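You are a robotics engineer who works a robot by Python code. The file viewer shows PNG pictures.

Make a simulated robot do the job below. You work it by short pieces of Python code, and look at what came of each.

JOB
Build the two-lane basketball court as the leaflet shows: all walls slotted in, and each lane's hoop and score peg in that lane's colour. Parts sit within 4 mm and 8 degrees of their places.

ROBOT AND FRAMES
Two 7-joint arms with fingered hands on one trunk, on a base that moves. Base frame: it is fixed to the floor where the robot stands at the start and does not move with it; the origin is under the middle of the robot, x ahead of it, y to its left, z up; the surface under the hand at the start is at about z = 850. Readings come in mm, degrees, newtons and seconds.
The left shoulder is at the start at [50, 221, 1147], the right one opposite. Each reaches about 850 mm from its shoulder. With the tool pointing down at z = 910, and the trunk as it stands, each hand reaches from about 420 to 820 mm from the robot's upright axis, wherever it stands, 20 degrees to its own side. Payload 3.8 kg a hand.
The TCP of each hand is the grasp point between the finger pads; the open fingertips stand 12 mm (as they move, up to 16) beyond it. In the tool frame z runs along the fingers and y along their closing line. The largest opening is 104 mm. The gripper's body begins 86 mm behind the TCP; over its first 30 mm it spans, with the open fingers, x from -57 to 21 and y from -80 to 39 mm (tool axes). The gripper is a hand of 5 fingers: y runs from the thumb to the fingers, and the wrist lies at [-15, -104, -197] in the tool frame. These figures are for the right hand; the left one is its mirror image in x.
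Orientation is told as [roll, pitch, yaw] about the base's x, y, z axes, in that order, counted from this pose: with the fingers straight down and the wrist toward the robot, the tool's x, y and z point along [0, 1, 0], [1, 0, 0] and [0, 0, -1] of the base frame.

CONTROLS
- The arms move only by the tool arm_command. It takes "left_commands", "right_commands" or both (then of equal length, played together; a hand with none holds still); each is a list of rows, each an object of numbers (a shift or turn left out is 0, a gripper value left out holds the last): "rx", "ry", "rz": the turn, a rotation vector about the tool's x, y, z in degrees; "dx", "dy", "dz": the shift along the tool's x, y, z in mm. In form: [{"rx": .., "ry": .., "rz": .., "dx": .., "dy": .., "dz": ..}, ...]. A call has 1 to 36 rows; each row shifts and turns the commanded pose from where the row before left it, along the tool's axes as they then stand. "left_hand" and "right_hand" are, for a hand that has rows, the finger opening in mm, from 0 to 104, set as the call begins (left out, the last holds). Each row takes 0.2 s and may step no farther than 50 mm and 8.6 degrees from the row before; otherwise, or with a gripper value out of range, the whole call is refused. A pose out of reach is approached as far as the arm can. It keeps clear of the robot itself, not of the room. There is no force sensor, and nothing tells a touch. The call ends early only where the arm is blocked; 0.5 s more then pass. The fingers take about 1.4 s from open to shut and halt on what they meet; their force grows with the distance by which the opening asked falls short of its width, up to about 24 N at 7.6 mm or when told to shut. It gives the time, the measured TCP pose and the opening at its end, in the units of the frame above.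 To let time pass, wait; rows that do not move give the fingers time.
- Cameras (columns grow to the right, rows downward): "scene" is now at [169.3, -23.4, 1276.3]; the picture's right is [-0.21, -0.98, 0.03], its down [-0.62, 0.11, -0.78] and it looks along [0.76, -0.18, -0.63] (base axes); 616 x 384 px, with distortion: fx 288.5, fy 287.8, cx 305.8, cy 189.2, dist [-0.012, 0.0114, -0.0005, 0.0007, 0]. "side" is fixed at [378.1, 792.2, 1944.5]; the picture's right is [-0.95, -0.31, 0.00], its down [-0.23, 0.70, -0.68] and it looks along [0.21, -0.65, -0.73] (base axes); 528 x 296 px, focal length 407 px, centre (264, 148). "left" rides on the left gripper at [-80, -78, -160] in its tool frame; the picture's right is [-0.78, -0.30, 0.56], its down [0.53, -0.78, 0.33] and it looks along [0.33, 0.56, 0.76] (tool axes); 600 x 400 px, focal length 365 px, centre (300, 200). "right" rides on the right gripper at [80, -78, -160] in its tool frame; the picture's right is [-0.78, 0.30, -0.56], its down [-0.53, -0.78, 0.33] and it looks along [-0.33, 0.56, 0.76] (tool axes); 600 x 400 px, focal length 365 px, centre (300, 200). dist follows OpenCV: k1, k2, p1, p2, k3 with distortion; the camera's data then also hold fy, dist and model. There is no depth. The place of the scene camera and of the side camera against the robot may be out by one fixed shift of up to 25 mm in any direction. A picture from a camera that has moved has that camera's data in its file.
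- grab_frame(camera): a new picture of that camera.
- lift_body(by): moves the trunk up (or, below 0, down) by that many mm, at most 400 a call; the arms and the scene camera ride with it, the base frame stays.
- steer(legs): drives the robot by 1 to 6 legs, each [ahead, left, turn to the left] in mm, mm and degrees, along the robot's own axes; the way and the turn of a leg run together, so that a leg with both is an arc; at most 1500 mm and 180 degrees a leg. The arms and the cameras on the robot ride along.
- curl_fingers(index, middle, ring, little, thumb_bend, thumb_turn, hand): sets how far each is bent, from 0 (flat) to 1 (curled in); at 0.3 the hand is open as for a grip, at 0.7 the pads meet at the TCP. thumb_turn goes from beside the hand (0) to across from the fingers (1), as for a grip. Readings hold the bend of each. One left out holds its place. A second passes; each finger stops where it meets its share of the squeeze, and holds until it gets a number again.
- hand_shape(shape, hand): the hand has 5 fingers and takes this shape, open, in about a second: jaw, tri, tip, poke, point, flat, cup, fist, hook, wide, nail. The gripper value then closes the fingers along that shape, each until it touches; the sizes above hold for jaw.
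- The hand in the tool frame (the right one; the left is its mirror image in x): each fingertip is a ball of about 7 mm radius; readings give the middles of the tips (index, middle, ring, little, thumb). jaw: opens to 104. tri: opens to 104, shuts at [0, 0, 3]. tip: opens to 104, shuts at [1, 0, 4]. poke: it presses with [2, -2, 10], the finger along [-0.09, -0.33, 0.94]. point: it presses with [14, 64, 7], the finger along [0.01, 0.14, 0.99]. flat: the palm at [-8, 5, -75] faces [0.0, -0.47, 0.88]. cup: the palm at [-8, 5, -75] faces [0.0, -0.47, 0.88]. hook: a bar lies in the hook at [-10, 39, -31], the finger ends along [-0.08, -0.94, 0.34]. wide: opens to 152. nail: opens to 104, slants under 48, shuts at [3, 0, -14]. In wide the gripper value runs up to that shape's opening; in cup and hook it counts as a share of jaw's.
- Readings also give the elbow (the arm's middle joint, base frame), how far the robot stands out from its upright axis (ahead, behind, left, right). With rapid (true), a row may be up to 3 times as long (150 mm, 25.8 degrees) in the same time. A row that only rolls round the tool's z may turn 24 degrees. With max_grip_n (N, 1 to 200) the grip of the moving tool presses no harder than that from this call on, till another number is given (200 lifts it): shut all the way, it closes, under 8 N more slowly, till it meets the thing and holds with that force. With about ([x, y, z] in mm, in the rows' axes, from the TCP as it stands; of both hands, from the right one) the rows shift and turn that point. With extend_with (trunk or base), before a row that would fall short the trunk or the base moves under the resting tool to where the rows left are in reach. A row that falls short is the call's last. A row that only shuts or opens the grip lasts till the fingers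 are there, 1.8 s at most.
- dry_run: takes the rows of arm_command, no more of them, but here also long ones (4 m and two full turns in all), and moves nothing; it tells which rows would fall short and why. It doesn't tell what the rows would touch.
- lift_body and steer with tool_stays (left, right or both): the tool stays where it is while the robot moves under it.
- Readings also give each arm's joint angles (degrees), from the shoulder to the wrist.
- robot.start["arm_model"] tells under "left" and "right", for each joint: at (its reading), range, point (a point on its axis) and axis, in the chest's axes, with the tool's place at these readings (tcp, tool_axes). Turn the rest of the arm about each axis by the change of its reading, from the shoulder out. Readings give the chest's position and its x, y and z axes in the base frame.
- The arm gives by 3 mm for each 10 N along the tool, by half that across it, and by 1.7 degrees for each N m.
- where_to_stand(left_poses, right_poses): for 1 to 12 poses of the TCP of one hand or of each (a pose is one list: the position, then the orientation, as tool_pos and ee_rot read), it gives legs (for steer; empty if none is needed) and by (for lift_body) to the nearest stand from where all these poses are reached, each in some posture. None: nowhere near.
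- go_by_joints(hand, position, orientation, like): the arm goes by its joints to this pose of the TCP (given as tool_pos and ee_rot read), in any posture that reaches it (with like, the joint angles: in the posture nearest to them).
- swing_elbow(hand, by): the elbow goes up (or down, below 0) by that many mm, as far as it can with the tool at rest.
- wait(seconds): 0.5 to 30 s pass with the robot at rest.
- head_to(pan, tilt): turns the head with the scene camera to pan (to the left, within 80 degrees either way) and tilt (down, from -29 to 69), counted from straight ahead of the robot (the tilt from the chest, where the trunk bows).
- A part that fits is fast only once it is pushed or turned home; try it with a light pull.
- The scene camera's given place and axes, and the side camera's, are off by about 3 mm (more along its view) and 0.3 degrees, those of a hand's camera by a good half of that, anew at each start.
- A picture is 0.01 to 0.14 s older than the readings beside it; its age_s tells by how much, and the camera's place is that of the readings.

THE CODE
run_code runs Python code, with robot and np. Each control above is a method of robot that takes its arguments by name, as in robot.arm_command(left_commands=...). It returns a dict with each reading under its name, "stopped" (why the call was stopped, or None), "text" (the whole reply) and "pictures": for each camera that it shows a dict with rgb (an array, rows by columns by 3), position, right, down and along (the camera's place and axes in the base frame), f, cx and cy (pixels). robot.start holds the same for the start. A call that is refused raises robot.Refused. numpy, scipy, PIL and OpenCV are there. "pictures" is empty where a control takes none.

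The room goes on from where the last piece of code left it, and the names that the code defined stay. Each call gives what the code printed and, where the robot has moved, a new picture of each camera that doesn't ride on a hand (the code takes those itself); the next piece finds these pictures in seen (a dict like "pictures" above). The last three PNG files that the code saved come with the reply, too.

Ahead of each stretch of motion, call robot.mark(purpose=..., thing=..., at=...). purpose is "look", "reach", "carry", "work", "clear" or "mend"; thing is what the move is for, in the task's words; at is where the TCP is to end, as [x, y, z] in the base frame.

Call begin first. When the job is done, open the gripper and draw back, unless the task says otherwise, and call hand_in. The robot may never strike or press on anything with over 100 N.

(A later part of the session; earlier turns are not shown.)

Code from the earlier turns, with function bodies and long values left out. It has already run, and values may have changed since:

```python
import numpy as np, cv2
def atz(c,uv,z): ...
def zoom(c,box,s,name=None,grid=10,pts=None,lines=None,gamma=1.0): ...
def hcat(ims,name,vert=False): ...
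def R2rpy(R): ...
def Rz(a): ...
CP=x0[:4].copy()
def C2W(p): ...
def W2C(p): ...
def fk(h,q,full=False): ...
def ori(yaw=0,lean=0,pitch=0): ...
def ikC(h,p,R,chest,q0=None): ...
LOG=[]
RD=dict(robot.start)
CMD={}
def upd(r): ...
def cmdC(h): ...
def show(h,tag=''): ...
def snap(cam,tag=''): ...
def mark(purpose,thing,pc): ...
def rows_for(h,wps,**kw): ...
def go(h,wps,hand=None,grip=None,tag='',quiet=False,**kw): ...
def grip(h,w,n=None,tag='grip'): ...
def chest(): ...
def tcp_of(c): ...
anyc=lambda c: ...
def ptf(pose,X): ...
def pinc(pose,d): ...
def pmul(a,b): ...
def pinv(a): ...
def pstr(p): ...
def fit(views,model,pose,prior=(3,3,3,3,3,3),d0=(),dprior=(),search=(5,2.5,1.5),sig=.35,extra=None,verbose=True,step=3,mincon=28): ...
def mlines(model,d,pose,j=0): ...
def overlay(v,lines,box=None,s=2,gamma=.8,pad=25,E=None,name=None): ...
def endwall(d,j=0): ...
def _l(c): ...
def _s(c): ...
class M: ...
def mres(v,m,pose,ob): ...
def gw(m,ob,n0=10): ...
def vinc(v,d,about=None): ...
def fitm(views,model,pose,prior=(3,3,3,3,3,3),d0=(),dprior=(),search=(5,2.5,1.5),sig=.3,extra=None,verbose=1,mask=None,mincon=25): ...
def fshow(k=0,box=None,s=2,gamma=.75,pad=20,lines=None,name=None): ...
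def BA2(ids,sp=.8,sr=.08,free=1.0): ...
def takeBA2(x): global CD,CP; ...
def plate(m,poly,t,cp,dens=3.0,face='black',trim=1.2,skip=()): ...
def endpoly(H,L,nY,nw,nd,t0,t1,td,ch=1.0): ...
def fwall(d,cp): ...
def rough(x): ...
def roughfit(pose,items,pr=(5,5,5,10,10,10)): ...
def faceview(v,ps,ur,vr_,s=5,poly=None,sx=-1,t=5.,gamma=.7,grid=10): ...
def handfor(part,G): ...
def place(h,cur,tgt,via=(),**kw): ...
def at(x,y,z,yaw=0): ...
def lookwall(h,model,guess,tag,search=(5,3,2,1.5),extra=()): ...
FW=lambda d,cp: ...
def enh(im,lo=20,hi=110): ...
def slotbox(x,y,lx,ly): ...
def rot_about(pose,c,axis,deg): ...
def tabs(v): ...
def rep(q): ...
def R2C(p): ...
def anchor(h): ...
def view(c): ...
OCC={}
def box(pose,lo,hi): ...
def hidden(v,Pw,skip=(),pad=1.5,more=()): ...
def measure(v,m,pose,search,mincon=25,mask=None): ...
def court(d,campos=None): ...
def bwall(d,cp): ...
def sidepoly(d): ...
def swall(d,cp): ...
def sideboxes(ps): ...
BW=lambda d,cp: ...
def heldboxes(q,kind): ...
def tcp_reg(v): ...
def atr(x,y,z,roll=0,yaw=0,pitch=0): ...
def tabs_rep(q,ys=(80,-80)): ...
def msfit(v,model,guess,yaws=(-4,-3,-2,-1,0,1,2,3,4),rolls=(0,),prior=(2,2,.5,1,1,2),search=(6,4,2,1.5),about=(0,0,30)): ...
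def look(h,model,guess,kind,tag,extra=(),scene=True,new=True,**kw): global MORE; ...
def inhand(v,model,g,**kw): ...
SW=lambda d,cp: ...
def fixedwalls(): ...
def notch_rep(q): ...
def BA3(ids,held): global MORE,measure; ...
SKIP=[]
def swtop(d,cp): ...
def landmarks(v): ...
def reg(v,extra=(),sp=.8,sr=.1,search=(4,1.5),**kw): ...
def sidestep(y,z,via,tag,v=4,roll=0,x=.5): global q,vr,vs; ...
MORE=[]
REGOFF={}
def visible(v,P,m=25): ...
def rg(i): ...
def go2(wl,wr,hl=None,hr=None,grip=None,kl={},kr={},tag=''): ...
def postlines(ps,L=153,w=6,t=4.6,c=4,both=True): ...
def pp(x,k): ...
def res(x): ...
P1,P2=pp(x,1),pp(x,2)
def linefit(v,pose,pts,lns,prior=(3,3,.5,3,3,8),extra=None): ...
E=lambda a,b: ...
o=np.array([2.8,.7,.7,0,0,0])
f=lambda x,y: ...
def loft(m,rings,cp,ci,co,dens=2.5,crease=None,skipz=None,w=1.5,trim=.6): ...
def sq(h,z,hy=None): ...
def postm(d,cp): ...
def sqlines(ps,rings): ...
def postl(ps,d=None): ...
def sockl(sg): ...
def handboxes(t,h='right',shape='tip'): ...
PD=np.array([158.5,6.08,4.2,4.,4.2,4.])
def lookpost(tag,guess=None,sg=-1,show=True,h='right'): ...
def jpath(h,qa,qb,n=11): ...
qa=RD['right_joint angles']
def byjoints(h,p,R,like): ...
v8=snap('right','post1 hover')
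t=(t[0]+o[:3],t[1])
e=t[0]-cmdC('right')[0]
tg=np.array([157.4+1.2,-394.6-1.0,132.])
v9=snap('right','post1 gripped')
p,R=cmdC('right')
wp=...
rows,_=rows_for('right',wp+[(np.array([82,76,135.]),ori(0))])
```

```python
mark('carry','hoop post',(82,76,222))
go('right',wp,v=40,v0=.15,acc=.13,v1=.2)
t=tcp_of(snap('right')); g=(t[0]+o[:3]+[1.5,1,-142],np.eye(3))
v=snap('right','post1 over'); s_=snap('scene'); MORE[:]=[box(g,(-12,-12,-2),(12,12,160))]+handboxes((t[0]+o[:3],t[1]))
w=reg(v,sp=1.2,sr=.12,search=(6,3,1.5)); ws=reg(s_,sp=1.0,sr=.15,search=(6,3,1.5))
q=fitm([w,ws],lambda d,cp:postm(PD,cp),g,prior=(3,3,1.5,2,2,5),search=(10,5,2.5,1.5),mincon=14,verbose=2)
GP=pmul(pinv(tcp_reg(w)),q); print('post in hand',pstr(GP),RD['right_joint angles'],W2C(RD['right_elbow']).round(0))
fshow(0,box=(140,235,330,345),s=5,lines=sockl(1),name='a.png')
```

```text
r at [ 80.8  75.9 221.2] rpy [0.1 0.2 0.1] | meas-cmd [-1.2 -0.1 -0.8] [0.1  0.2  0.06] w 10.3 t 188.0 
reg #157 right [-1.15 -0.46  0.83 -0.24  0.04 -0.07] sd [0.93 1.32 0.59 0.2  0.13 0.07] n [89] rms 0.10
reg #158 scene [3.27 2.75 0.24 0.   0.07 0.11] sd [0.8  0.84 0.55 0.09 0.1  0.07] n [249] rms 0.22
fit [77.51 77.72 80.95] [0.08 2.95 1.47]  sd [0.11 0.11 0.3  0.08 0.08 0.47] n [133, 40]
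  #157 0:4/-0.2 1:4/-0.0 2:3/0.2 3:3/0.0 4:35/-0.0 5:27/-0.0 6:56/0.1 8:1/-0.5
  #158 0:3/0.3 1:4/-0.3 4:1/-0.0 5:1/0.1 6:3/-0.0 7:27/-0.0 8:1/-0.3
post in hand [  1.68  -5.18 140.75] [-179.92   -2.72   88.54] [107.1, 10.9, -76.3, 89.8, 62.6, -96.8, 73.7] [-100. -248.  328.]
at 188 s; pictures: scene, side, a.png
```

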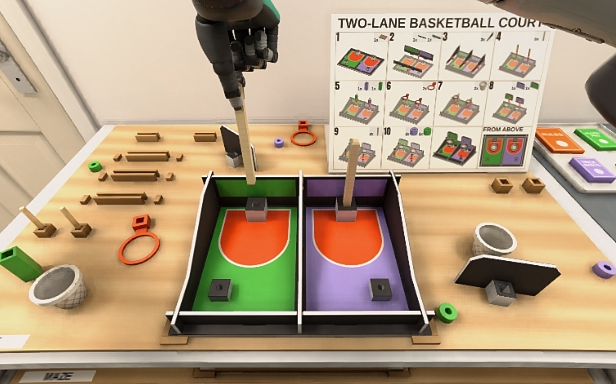

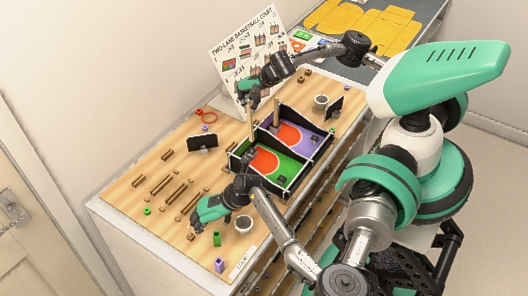

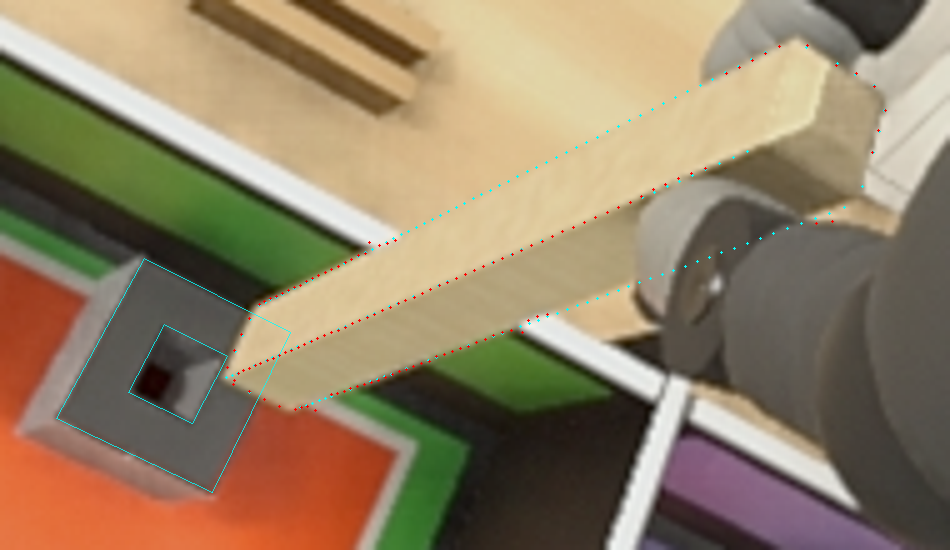

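```python
mark('carry','hoop post',(81,76,140))
place('right',q,at(81.05,78,34),via=[at(81.05,78,50)],v=20)
q=lookpost('post1 near',sg=1)
```

```text
r at [ 78.6  76.  174.9] rpy [-0.1 -3.  -1.4] | meas-cmd [ 0.4 -0.3 -0.2] [-0.09 -0.05  0.01] w 10.3 t 189.3 
reg #159 right [-1.28 -0.08  0.34 -0.07  0.05 -0.01] sd [0.97 0.78 0.53 0.13 0.16 0.07] n [70] rms 0.12
fit [81.28 77.95 34.35] [-0.   -0.14  0.15]  sd [0.12 0.12 0.29 0.11 0.11 0.5 ] n [144, 71]
in hand [  1.69  -5.38 140.45] [-179.94   -2.8    88.24]
at 189 s; pictures: scene, side, a.png
```

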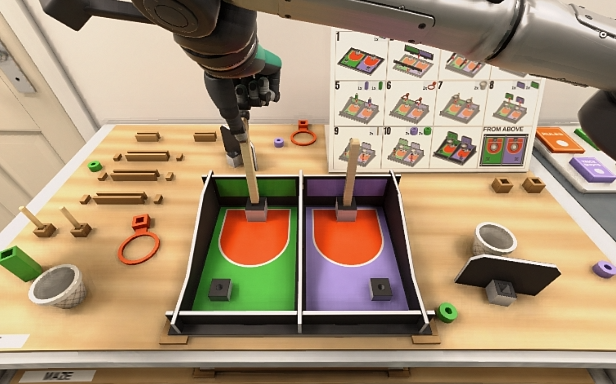

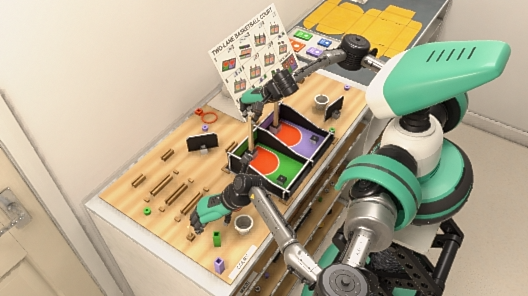

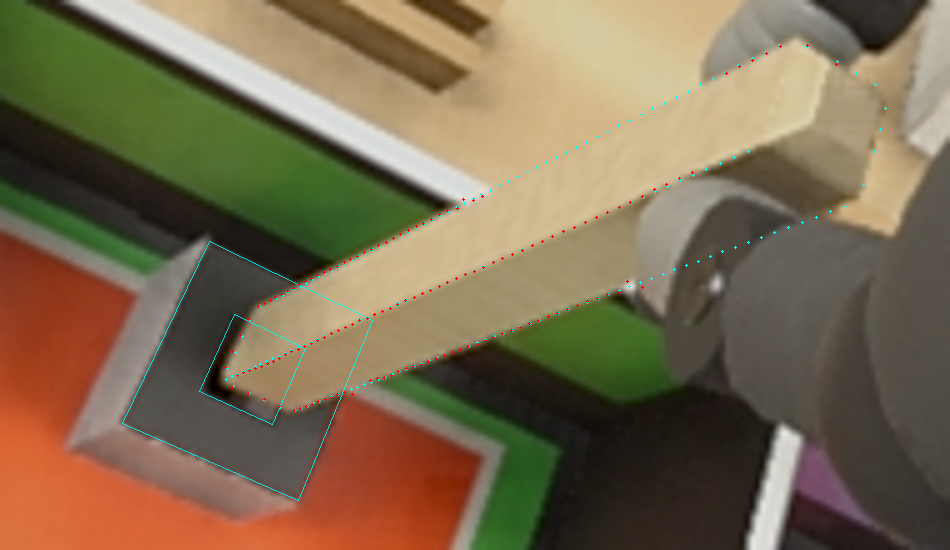

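```python
mark('work','hoop post',(79,76,138))
place('right',q,at(81.05,78,-2.5),v=8,v0=.35,acc=.15,v1=.3)
q=lookpost('post1 home',sg=1)
```

```text
r at [ 77.1  77.2 140.8] rpy [ 0.2 -3.1 -1.6] | meas-cmd [-1.3  0.8  2.5] [ 0.2  -0.29 -0.02] w 10.8 t 191.4 
reg #161 right [-0.22 -0.46 -2.3  -0.03  0.01 -0.02] sd [0.67 0.6  1.16 0.12 0.11 0.07] n [58] rms 0.07
fit [81.68 78.15 -0.36] [-0.26  0.01  0.26]  sd [0.36 0.3  0.78 0.24 0.28 0.5 ] n [117, 56]
in hand [  1.14  -6.12 138.64] [179.74  -3.06  88.16]
at 191 s; pictures: scene, side, a.png
```

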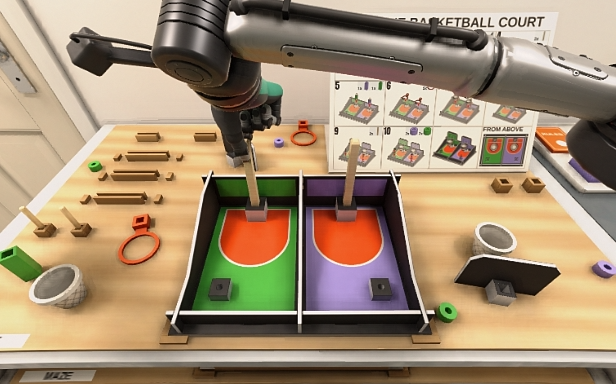

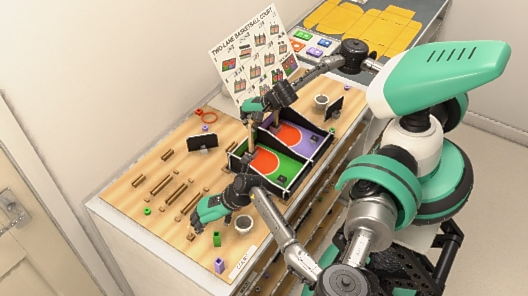

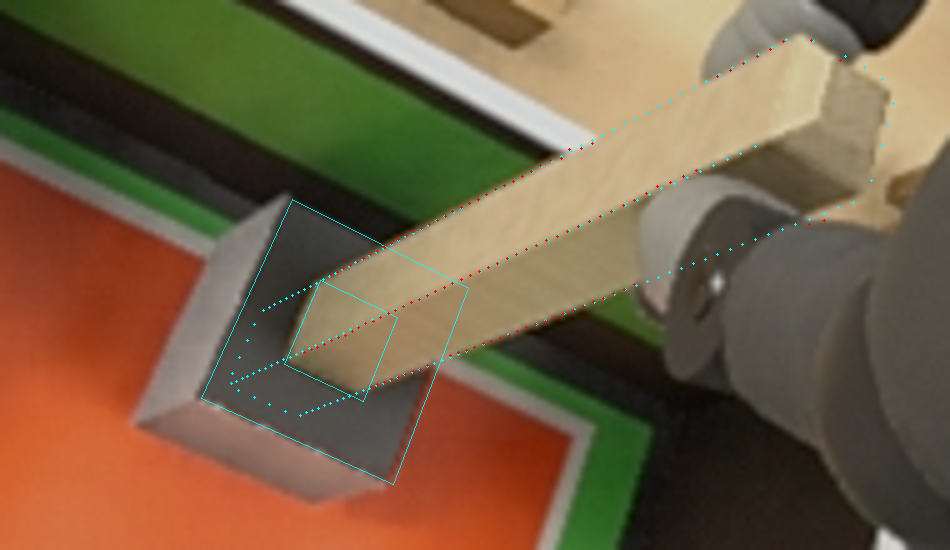

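```python
p,R=cmdC('right')
wp=[(p+[0,0,45],R,15),(np.array([45,0,215.]),ori(8),50),(np.array([20,-180,205.]),ori(35),60),(np.array([10,-320,150.]),ori(60))]
rows,_=rows_for('right',wp); txt=robot.dry_run(right_commands=rows)['text']; print(len(rows),txt[:200])
if txt.startswith('every row'):
    mark('clear','hoop post',(10,-320,150))
    grip('right',34)
    go('right',wp,v=42,v0=.25,acc=.25)
    OCC['gpost']=(len(LOG),[box(at(81.05,78,0),(-7,-7,30),(7,7,159))]); MORE[:]=[]
    vr=snap('right','posts done'); vs=snap('scene','posts done'); vl=snap('left','gsleeve hover'); print(RD['right_joint angles'],W2C(RD['right_elbow']).round(0))
    hcat([zoom(vr,(0,0,600,400),1.7,None,0,gamma=.8),zoom(vl,(320,240,440,340),6,None,10,gamma=.8)],'a.png',True)
```

```text
14 every row is in reach
right fingertips at the last pose, as now bent (base frame): [[554.0, -461.0, 1017.0], [551.0, -477.0, 1080.0], [561.0, -491.0, 1087.0], [569.0, -500.0, 1092.0], [539.0, -477.0, 
grip r at [ 79.2  76.5 138.4] rpy [ 0.  -3.  -1.5] | meas-cmd [0.9 0.1 0.1] [ 0.   -0.19  0.07] w 34.5 t 193.0 
   tips [[0.2, 23.7, 4.6], [-9.3, -4.0, -48.4], [-24.6, -7.1, -56.5], [-36.3, -8.3, -61.7], [0.3, -24.7, 2.6]] [0.57, 0.94, 0.96, 0.96, 0.57, 1.0]
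 r at [   9.7 -319.4  149.6] rpy [ 0.3 -0.2 60. ] | meas-cmd [-0.3  0.6 -0.4] [ 0.32  0.16 -0.04] w 34.5 t 196.5 
[80.6, 85.8, -59.9, 107.6, 115.7, -73.1, -39.0] [-339. -509.  276.]
at 196 s; pictures: scene, side, a.png
```

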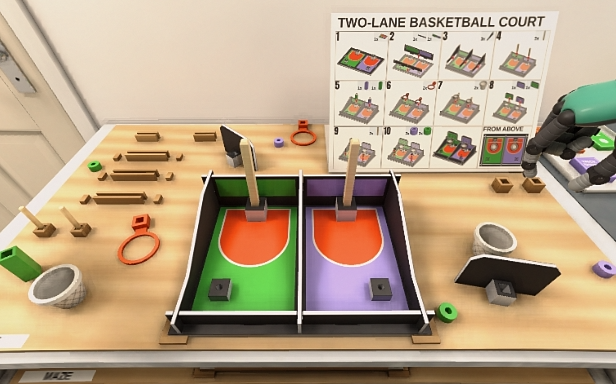

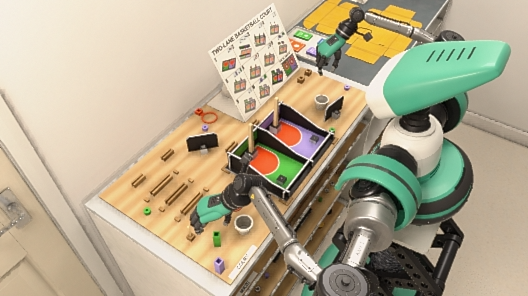

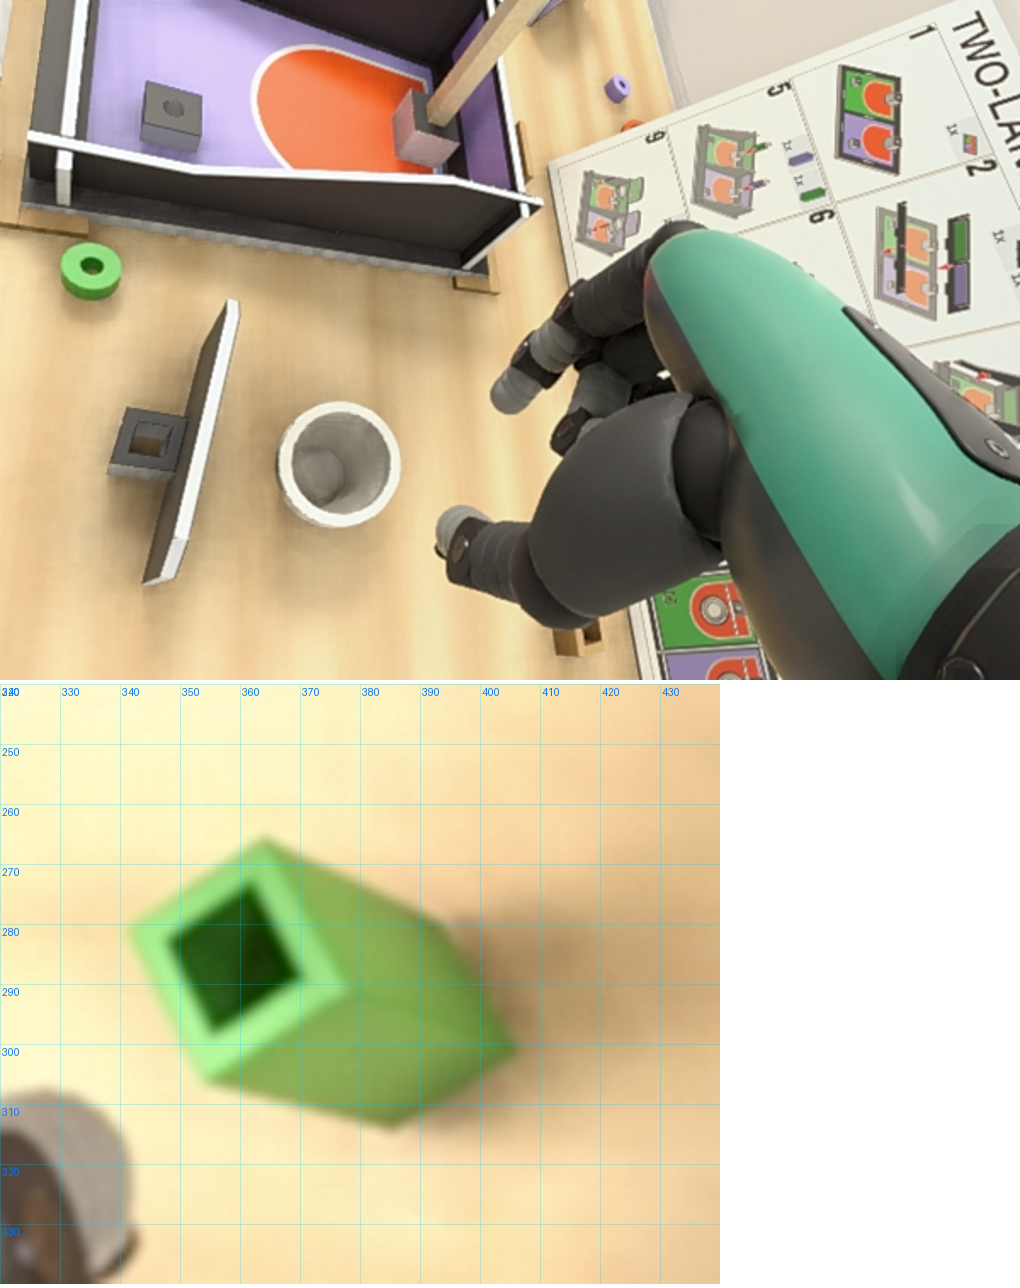

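```python
src2='''
def tube(col,out=None):
    out=out or 'n'+col
    def f(d,cp):
        H,w,hw=d[:3]; m=M(); loft(m,[sq(w,0),sq(w,H)],cp,col,out,dens=1.5,crease=(col,8))
        if cp[2]>H:
            S=np.array(sq(hw,H))
            for i in range(4):
                a,b=S[i],S[(i+1)%4]; c=(a+b)/2*[1,1,0]; m.seg(a+(b-a)*.12,b-(b-a)*.12,6,c/np.linalg.norm(c),col,'any',1.5)
        return m.done()
    return f
def tubel(ps,d): return sqlines(ps,[sq(d[1],0),sq(d[1],d[0])])+sqlines(ps,[sq(d[2],d[0])])[:1]
'''
open('libD.py','a').write(src2); exec(src2)
ws=reg(vs,sp=1.0,sr=.15,search=(6,3,1.5))
for z in(46.5,): print([atz(vl,uv,z).round(1) for uv in((364.3,265.5),(378,290.5),(354.5,306.5),(341.7,280.5))])
C4=np.array([atz(vl,uv,46.5) for uv in((364.3,265.5),(378,290.5),(354.5,306.5),(341.7,280.5))]); c=C4.mean(0); e1=C4[0]+C4[1]-C4[2]-C4[3]; yaw=np.degrees(np.arctan2(e1[1],e1[0])); print(c,yaw)
g=at(c[0],c[1],-9.5,yaw)
qs,d=fitm([vl],tube('green'),g,prior=(3,3,.3,.2,.2,5),d0=(56,10,6.6),dprior=(2,1,1),search=(5,2.5,1.5),verbose=2,mincon=14)
a=fshow(0,box=(330,250,420,325),s=6)
hcat([a,zoom(ws,(0,230,70,300),6,None,0,lines=tubel(qs,d))],'a.png')
print(tcp_of(vl)[0],cmdC('left')[0])
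```

```text
reg #164 scene [ 2.47  2.89 -0.2   0.01 -0.07  0.05] sd [0.82 0.82 0.56 0.09 0.11 0.07] n [248] rms 0.22
[array([-16.2, 406.6,  46.5]), array([-31.8, 395.7,  46.5]), array([-43.1, 411.1,  46.5]), array([-27. , 422.3,  46.5])]
[-29.53 408.92  46.5 ] -54.69990697317224
fit [-29.48 409.46  -9.5 ] [  0.21  -0.1  -56.02] d [56.02  9.67  6.04] sd [0.17 0.24 0.3  0.2  0.16 0.32 0.61 0.04 0.06] n [149]
  #165 0:6/2.8 1:9/-0.0 2:13/-0.0 3:13/0.1 4:13/-0.1 5:13/-0.1 6:22/0.1 7:17/0.3 8:19/-0.0 9:6/0.1 10:6/0.1 11:6/-0.1 12:6/-0.1
[-29.82 410.59 108.52] [-31. 411. 110.]
at 196 s; pictures: a.png
```

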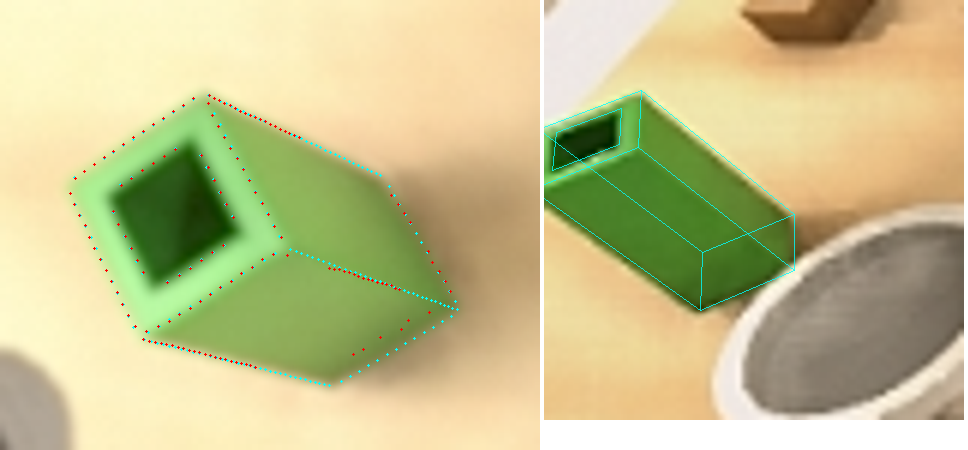

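```python
mark('reach','green sleeve',(-29.5,409.5,40))
r=upd(robot.hand_shape(shape='tri',hand='left')); print(r['stopped'],RD['left_fingertips'],RD['left_bend'],RD['left_gripper_width'],RD['left_joint angles'])
for yaw in(0,-90):
    wp=[(np.array([-29.5,409.5,40.]),ori(34),0),(np.array([-29.5,409.5,110.]),ori(30),30),(np.array([20,260,215.]),ori(17+yaw/2),50),(np.array([81,78,225.]),ori(yaw),0),(np.array([81,78,90.]),ori(yaw))]
    rows,_=rows_for('left',wp); print(yaw,len(rows),robot.dry_run(left_commands=rows)['text'].split('\n')[0][:250])
```

```text
None [[-9.1, 56.4, 3.3], [9.3, 58.8, 4.2], [26.1, -6.9, -52.2], [36.5, -8.9, -56.4], [-0.6, -59.1, 1.4]] [0.32, 0.3, 0.93, 0.93, 0.35, 0.98] 95.1 [60.6, 107.8, -50.7, 134.1, 65.7, -68.0, 68.3]
0 19 every row is in reach
-90 26 every row is in reach
at 198 s; pictures: scene, side
```

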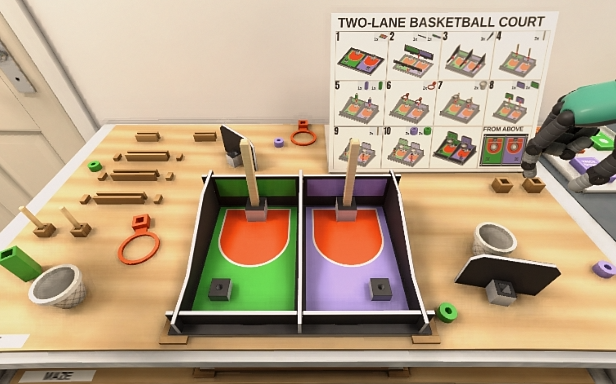

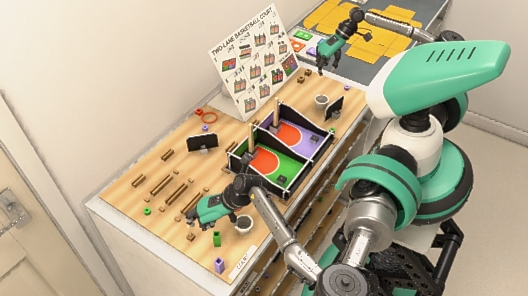

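```python
SD=np.array([55.5,9.9,6.4])
vl=snap('left'); t=tcp_of(vl); e=t[0]-cmdC('left')[0]; print(e)
qs=fitm([vl],lambda d,cp:tube('green')(SD,cp),qs,prior=(3,3,.3,.2,.2,5),search=(4,2,1.5),mincon=14)
tg=np.array([qs[0][0],qs[0][1],42.5]); 
go('left',[(tg-e+[0,0,30],ori(34),10),(tg-e,ori(34))],hand=40,v=18,v0=.3,acc=.2)
v=snap('left','gsleeve at'); print(RD['left_fingertips'],RD['left_gripper_width']); t=tcp_of(v)
q=fitm([v],lambda d,cp:tube('green')(SD,cp),qs,prior=(2,2,.5,.2,.2,2),search=(5,2.5,1.5),mincon=14)
print('top in hand',((ptf(q,(0,0,SD[0]))-t[0])@t[1]).round(2))
zoom(v,(240,190,420,350),5,'a.png',0,gamma=.9,lines=tubel(q,SD),pts=[ptf(t,x) for x in RD['left_fingertips']])
```

```text
[ 1.07 -0.36 -1.39]
fit [-28.74 411.37 -13.67] [  0.03  -0.63 -54.94]  sd [0.19 0.32 0.59 0.25 0.2  0.39] n [130]
 l at [-29.6 410.3  43.7] rpy [-0.2  0.  34. ] | meas-cmd [ 0.3 -1.4 -0.2] [-0.17 -0.11 -0.04] w 41.2 t 202.9 
[[-8.8, 27.5, 3.2], [9.2, 27.0, 2.5], [25.1, -6.5, -54.8], [36.1, -8.1, -62.4], [0.0, -28.3, 3.3]] 41.2
fit [-30.01 412.32 -13.51] [ -0.55  -0.73 -54.96]  sd [0.08 0.17 0.33 0.16 0.09 0.25] n [157]
top in hand [ 1.21 -0.67  2.13]
at 203 s; pictures: scene, side, a.png
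```

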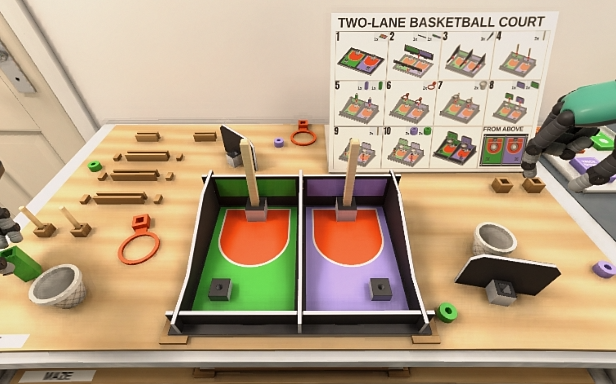

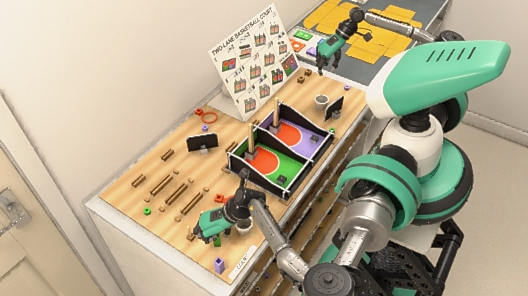

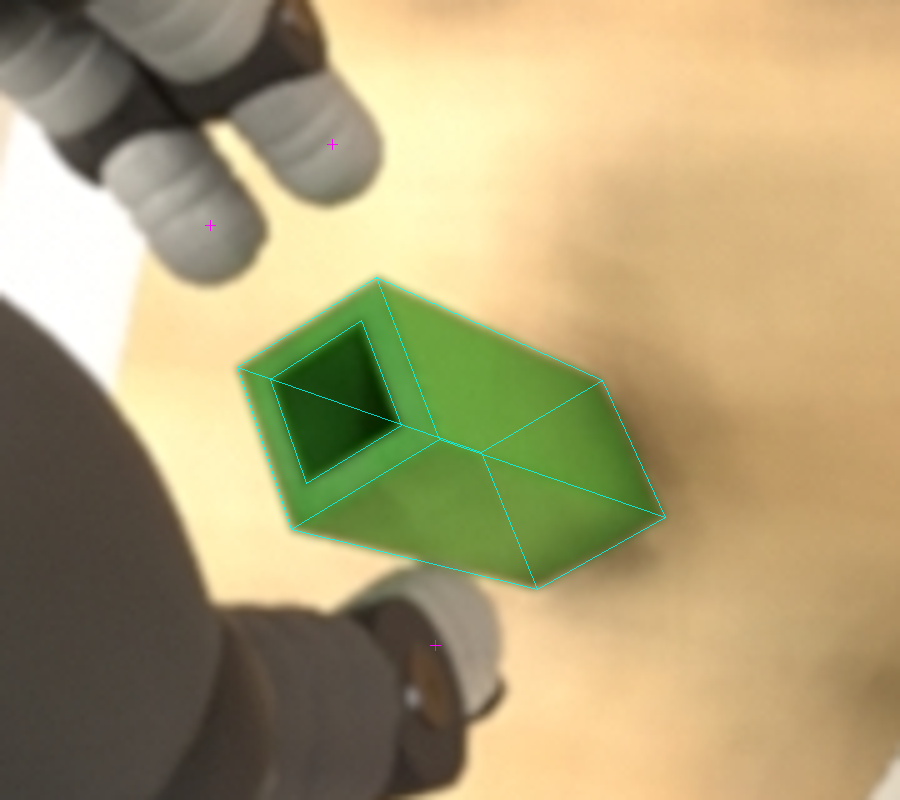

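```python
q,d=fitm([vl,v],tube('green'),at(-29.5,409.5,-9.5,-55.5),prior=(3,3,1.5,.2,.2,5),d0=(56,9.7,6.2),dprior=(2,1,1),search=(6,3,1.5),mincon=14)
print('top in hand',((ptf(q,(0,0,d[0]))-t[0])@t[1]).round(2))
p,R=cmdC('left')
go('left',[(p+R@np.array([0,-1,3.]),R)],hand=0,grip=8)
grip('left',0,8)
v2=snap('left','gsleeve gripped'); t=tcp_of(v2)
zoom(v2,(240,190,420,350),5,'a.png',0,gamma=.9,lines=tubel(q,d),pts=[ptf(t,x) for x in RD['left_fingertips']])
```

```text
fit [-30.68 408.45  -5.91] [  0.51   0.83 -55.66] d [56.19  9.44  5.71] sd [0.11 0.48 1.01 0.4  0.11 0.28 0.91 0.04 0.05] n [114, 148]
top in hand [-3.19 -4.4  -6.15]
 l at [-30.4 411.   40.6] rpy [-0.2  0.  33.8] | meas-cmd [ 0.3 -0.2 -0.3] [-0.17 -0.11 -0.24] w 30.6 t 203.6 
grip l at [-30.5 411.1  40.6] rpy [-0.2  0.  33.8] | meas-cmd [ 0.1 -0.1 -0.3] [-0.17 -0.11 -0.24] w 19.3 t 204.6 
   tips [[-8.6, 15.6, 2.4], [8.8, 14.7, 3.4], [25.0, -7.4, -57.5], [36.1, -8.4, -63.4], [0.4, -15.0, 2.3]] [0.64, 0.64, 0.97, 0.98, 0.63, 1.0]
at 205 s; pictures: scene, side, a.png
```

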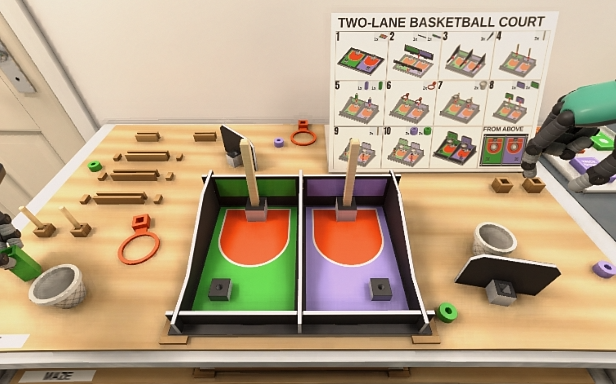

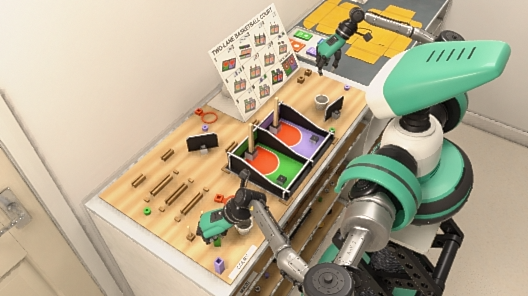

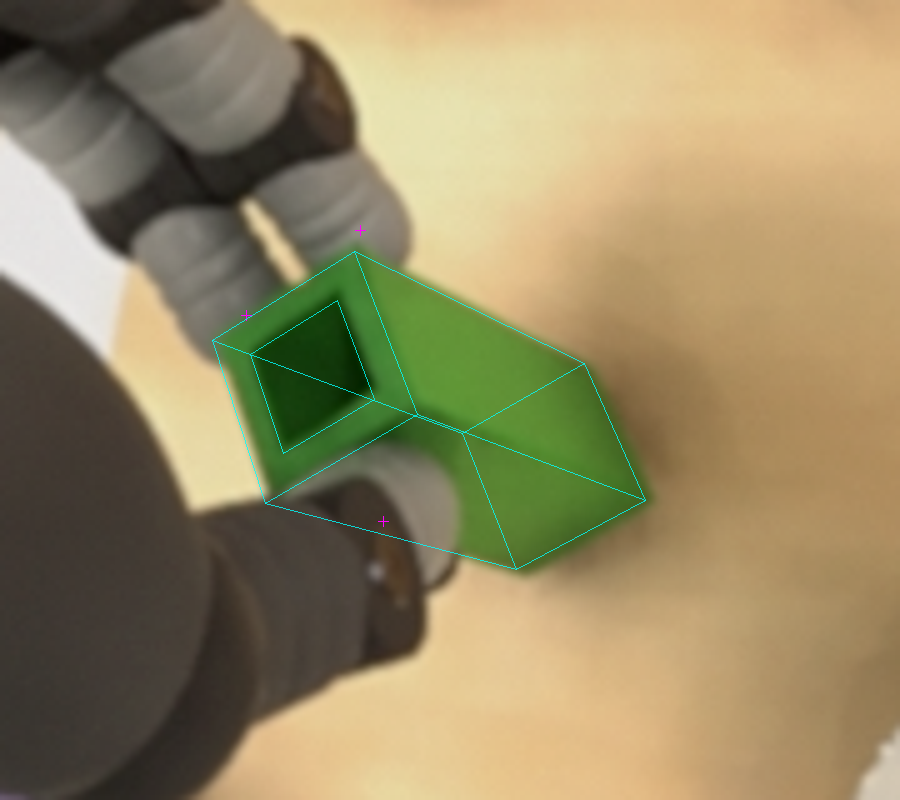

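```python
SD=np.array([55.5,9.85,6.4])
q=fitm([v2],lambda d,cp:tube('green')(SD,cp),at(-30,412.3,-13.5,-55),prior=(2,2,2,.5,.5,2),search=(5,2.5,1.5),mincon=14)
GS=pmul(pinv(tcp_of(v2)),pmul(q,at(0,0,0,90))); print(pstr(GS))
p,R=cmdC('left')
wp=[(p+[0,0,45],R,25),(np.array([5,290,190.]),ori(20),60),(np.array([62,130,234.]),ori(3),30),(np.array([80,77,232.]),ori(-1))]
rows,_=rows_for('left',wp+[(np.array([80,77,90.]),ori(-1))]); txt=robot.dry_run(left_commands=rows)['text']; print(len(rows),txt[:100])
if txt.startswith('every row'):
    mark('carry','green sleeve',(81,78,232))
    go('left',wp,v=40,v0=.2,acc=.2,v1=.2)
    v=snap('left','gsleeve over'); vs=snap('scene'); print(RD['left_joint angles'],W2C(RD['left_elbow']).round(0),RD['left_fingertips'])
    hcat([zoom(v,(0,0,600,400),1.7,None,0,gamma=.9),zoom(vs,(160,20,360,260),3,None,0,gamma=.8)],'a.png',True)
```

```text
fit [-30.66 409.71 -11.05] [ -2.5   -0.54 -53.5 ]  sd [0.08 0.25 0.55 0.23 0.1  0.25] n [145]
[-0.77 -1.   52.36] [179.62  -2.48  87.37]
17 every row is in reach
left fingertips at the last pose, as now bent (base frame): [[733.0, -118.0, 9
 l at [ 81.   76.1 231.3] rpy [-0.1  0.1 -0.8] | meas-cmd [ 1.  -0.9 -0.7] [-0.1   0.1   0.16] w 18.6 t 208.1 
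[93.3, 33.1, -58.1, 107.5, 58.7, -104.0, 59.8] [-129.  362.  268.] [[-8.3, 14.6, 2.4], [9.0, 14.8, 4.5], [25.0, -5.0, -64.5], [37.2, -5.4, -70.2], [0.4, -15.0, 2.3]]
at 208 s; pictures: scene, side, a.png
```

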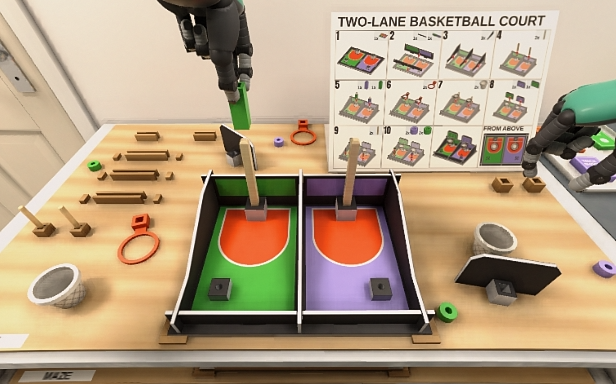

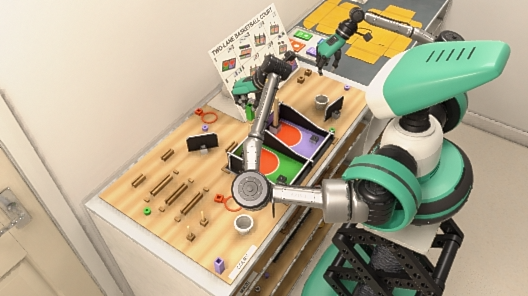

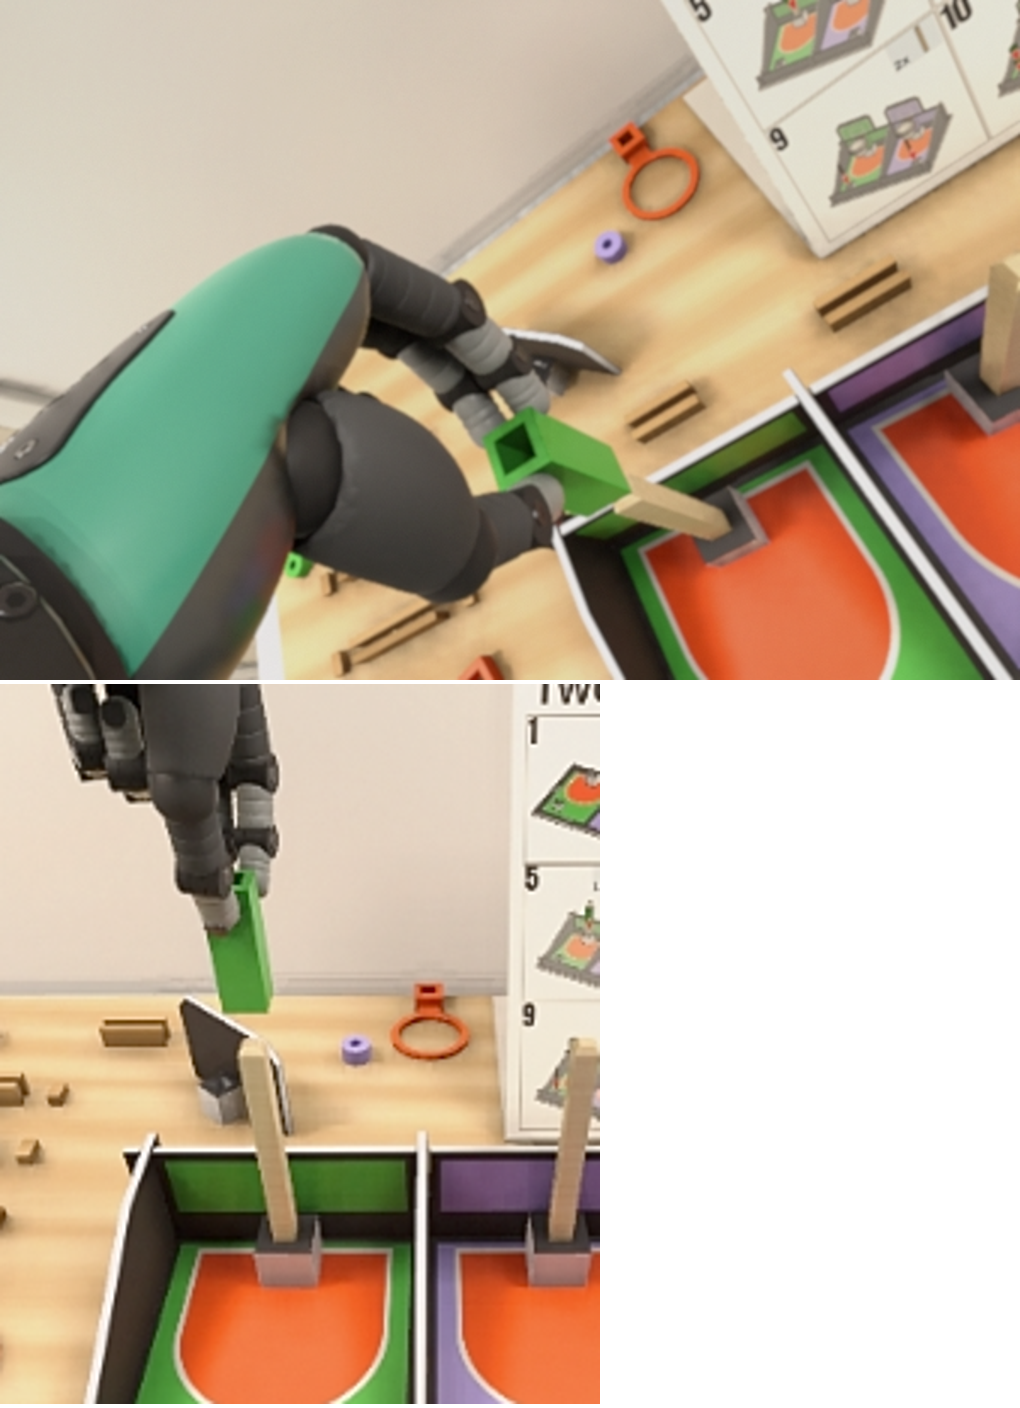

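```python
t=tcp_of(v); g=pmul(t,GS)
MORE[:]=[box(g,(-12,-12,-2),(12,12,58))]+handboxes(t,'left')
w=reg(v,sp=1.5,sr=.15,search=(6,3,1.5)); ws=reg(vs,sp=1.0,sr=.15,search=(6,3,1.5))
SKIP[:]=['gpost','ppost']
gp=fitm([w,ws],lambda d,cp:postm(PD,cp),at(81.05,78,0),prior=(.4,.4,.4,1.5,1.5,2),search=(5,2.5,1.5),mincon=14,verbose=2); a=fshow(0,box=(270,225,450,350),s=5)
print('green top',ptf(gp,(0,0,158.5)))
pp_=fitm([w,ws],lambda d,cp:postm(PD,cp),at(81.05,-78,0),prior=(.4,.4,.4,1.5,1.5,2),search=(5,2.5,1.5),mincon=14); print('purple top',ptf(pp_,(0,0,158.5)))
SKIP[:]=[]
q,d=fitm([w,ws],tube('green'),pmul(tcp_reg(w),GS),prior=(3,3,3,3,3,3),d0=SD,dprior=(1,.3,.5),search=(6,3,1.5),mincon=14,verbose=2)
print('in hand',pstr(pmul(pinv(tcp_reg(w)),q)))
hcat([a,hcat([fshow(0,box=(270,225,390,320),s=5),fshow(1,box=(220,75,265,150),s=6)],None)],'a.png',True)
```

```text
reg #169 left [ 0.05  0.15  0.86 -0.07 -0.02  0.04] sd [0.85 0.93 0.48 0.13 0.12 0.05] n [123] rms 0.12
reg #170 scene [ 2.76  3.02 -0.04  0.   -0.03  0.05] sd [0.77 0.84 0.52 0.1  0.1  0.07] n [238] rms 0.23
fit [80.85 77.99  2.06] [-0.01 -0.39 -0.17]  sd [0.33 0.25 0.89 0.18 0.2  0.61] n [124, 73]
  #169 3:1/-0.2 4:37/0.0 5:41/-0.5 6:45/-0.3
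  #170 2:4/0.1 3:1/-0.6 6:26/-0.0 7:41/-0.1 9:1/0.2
green top [ 79.77  78.03 160.56]
fit [ 80.94 -77.83   0.03] [ 0.14 -0.03  1.21]  sd [0.32 0.27 0.4  0.26 0.29 0.6 ] n [73, 58]
purple top [ 80.87 -78.21 158.53]
fit [ 79.8   75.99 181.73] [-0.67  1.29  0.61] d [55.71  9.71  6.04] sd [0.13 0.09 0.18 0.18 0.2  0.22 0.29 0.03 0.05] n [166, 99]
  #169 0:12/-0.2 1:12/0.3 2:6/0.8 3:12/-0.0 4:11/0.1 5:6/0.2 6:35/-0.2 7:37/0.2 8:11/-0.1 9:6/-0.0 10:6/-0.0 11:6/0.2 12:6/-0.0
  #170 0:12/0.1 1:12/0.0 2:4/0.2 4:3/0.1 5:37/-0.1 6:24/-0.1 7:6/-0.1 10:1/-0.6
in hand [-2.15 -1.19 50.21] [179.42  -1.19  88.33]
at 208 s; pictures: a.png
```

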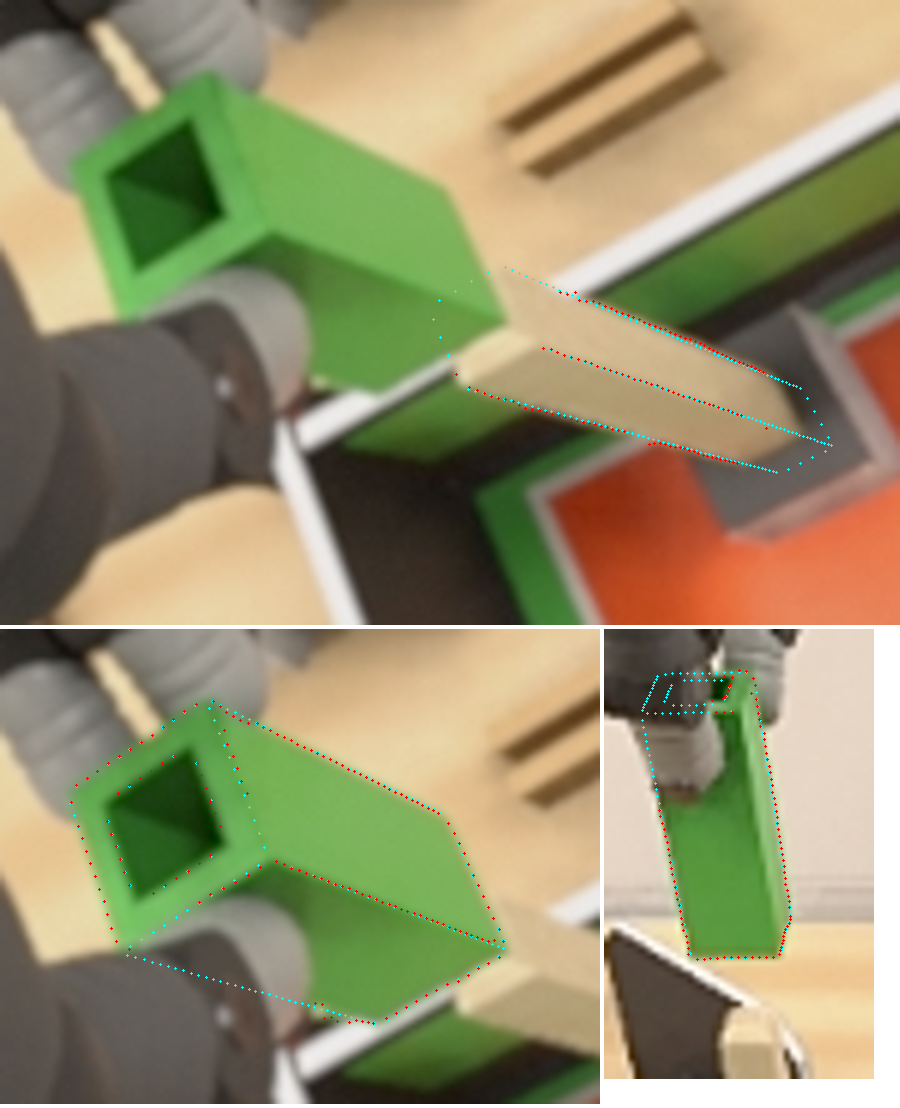

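```python
SD=np.array([55.7,9.7,6.05]); GS=pmul(pinv(tcp_reg(w)),q); REGOFF['left']=np.array([0,.15,.8,0,0,0])
def lookp(h,model,G,tag,hb,post=None,bx=None,prior=(2,2,2,2,2,3),search=(5,2.5,1.5),s=5,scene=True,mincon=14):
    v=snap(h,tag); s_=snap('scene',tag); t=tcp_of(v); t=(t[0]+REGOFF[h][:3],t[1]); g=pmul(t,G)
    MORE[:]=[box(g,lo,hi) for lo,hi in hb]+handboxes(t,h)
    w=reg(v,sp=1.3,sr=.12,search=(6,3,1.5)); ws=reg(s_,sp=1.0,sr=.15,search=(6,3,1.5),verbose=False); V=[w,ws] if scene else [w]
    lines=[]
    if post is not None:
        SKIP[:]=['gpost','ppost']
        def pm(d,cp):
            m=postm(PD,cp); m.fixed=True; return m
        lookp.post=fitm([w,ws],pm,post,prior=(.3,.3,.2,.6,.6,1),search=(3,1.5),mincon=14,verbose=0); SKIP[:]=[]
        print('post top',ptf(lookp.post,(0,0,158.5)).round(2)); lines=postl(lookp.post)
    q=fitm(V,model,pmul(tcp_reg(w),G),prior=prior,search=search,mincon=mincon)
    lookp.G=pmul(pinv(tcp_reg(w)),q); print('in hand',pstr(lookp.G)); lookp.v=(w,ws)
    hcat([fshow(0,box=bx,s=s,lines=lines),fshow(1,s=5,pad=14,lines=lines)] if scene else [fshow(0,box=bx,s=s,lines=lines)],'a.png'); return q
gsl=lambda d,cp:tube('green')(SD,cp); HBS=[((-11,-11,-1),(11,11,57))]
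place('left',q,at(80.3,78,163),v=12)
q=lookp('left',gsl,GS,'gsleeve near',HBS,post=at(80.9,78,0),bx=(275,225,425,345))
```

```text
l at [ 79.6  77.7 211.8] rpy [ 0.6 -1.  -1.4] | meas-cmd [ 0.3 -0.7 -1.5] [-0.1   0.27  0.18] w 18.6 t 209.2 
reg #171 left [ 0.32  1.59 -0.26 -0.03 -0.02  0.04] sd [0.7  0.81 0.44 0.12 0.1  0.05] n [117] rms 0.11
post top [ 80.03  78.09 158.5 ]
fit [ 80.08  77.39 162.26] [-0.29  0.47  0.31]  sd [0.11 0.09 0.18 0.1  0.1  0.21] n [163, 99]
in hand [-2.08 -1.19 50.63] [179.25  -1.45  88.23]
at 209 s; pictures: scene, side, a.png
```

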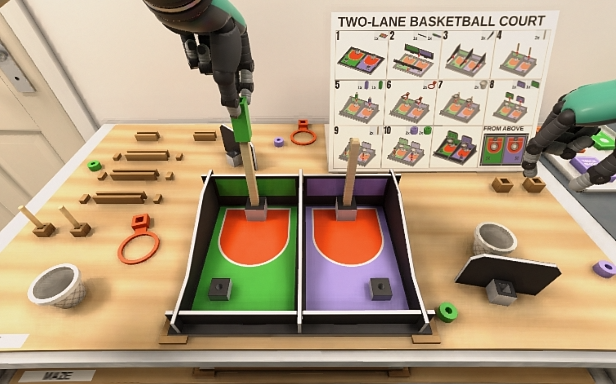

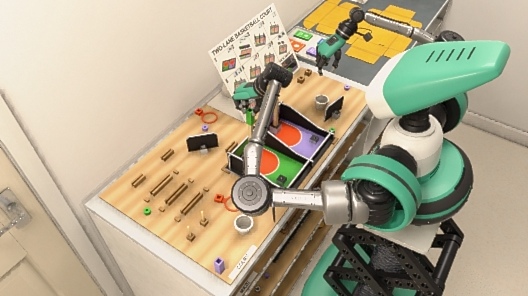

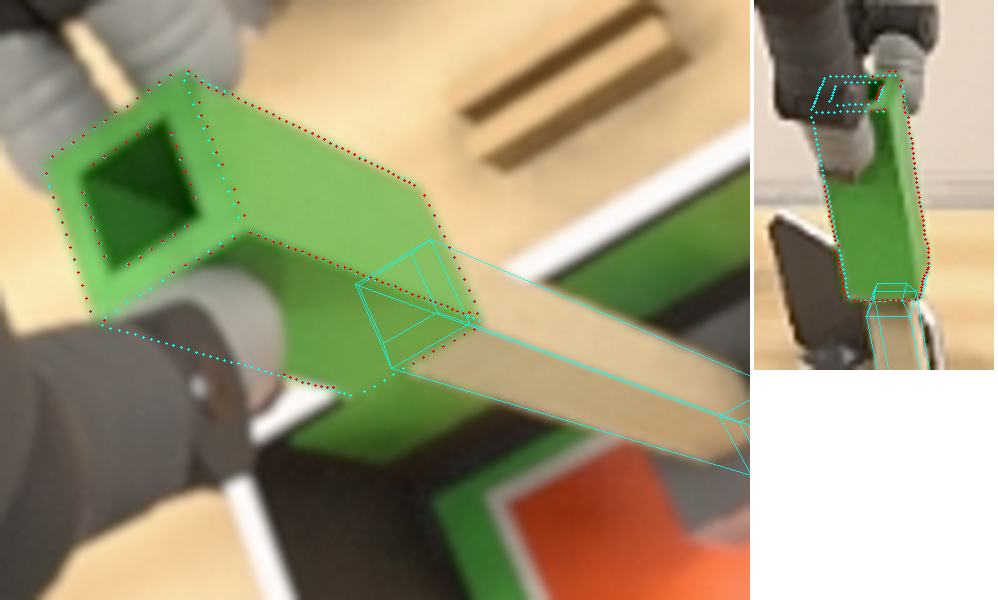

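```python
GS=lookp.G
mark('work','green sleeve',(81,78,93))
place('left',q,at(80.2,78.05,148),via=[at(80.1,78.05,160)],v=7,blend=1,v0=.4,v1=.8)
q=lookp('left',gsl,GS,'gsleeve on',HBS,bx=(275,225,425,345))
dG=pmul(pinv(GS),lookp.G); print('shift in hand',pstr(dG))
if np.linalg.norm(dG[0])<2:
    place('left',q,at(80.8,78,43),v=18,v0=.4,acc=.2,v1=.25)
    q=lookp('left',gsl,GS,'gsleeve low',HBS,bx=(255,205,425,345))
```

```text
l at [ 79.1  77.1 197.7] rpy [ 1.  -1.4 -1.9] | meas-cmd [-0.  -1.7 -1.3] [-0.    0.32  0.01] w 18.6 t 210.4 
reg #173 left [-0.2   0.89 -0.72 -0.02  0.02 -0.07] sd [0.68 0.71 0.42 0.11 0.11 0.05] n [116] rms 0.09
fit [ 80.16  78.29 147.39] [ 0.14  0.01 -0.18]  sd [0.13 0.09 0.2  0.09 0.1  0.22] n [156, 98]
in hand [-2.11 -1.22 50.68] [179.18  -1.5   88.24]
shift in hand [-0.03 -0.03 -0.04] [-0.06  0.05 -0.01]
 l at [80.6 78.  93.9] rpy [ 1.1 -1.5 -2. ] | meas-cmd [ 0.9 -0.6 -0.7] [ 0.23  0.23 -0.27] w 16.7 t 213.2 
reg #175 left [ 0.3   1.06  0.43 -0.02 -0.02  0.02] sd [0.55 0.49 0.7  0.11 0.11 0.05] n [76] rms 0.05
fit [83.3  79.44 38.69] [-0.3  -1.33 -0.56]  sd [0.43 0.24 0.73 0.17 0.26 0.42] n [45, 30]
in hand [-0.2   1.72 56.76] [178.74  -0.26  88.57]
at 213 s; pictures: scene, side, a.png
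```

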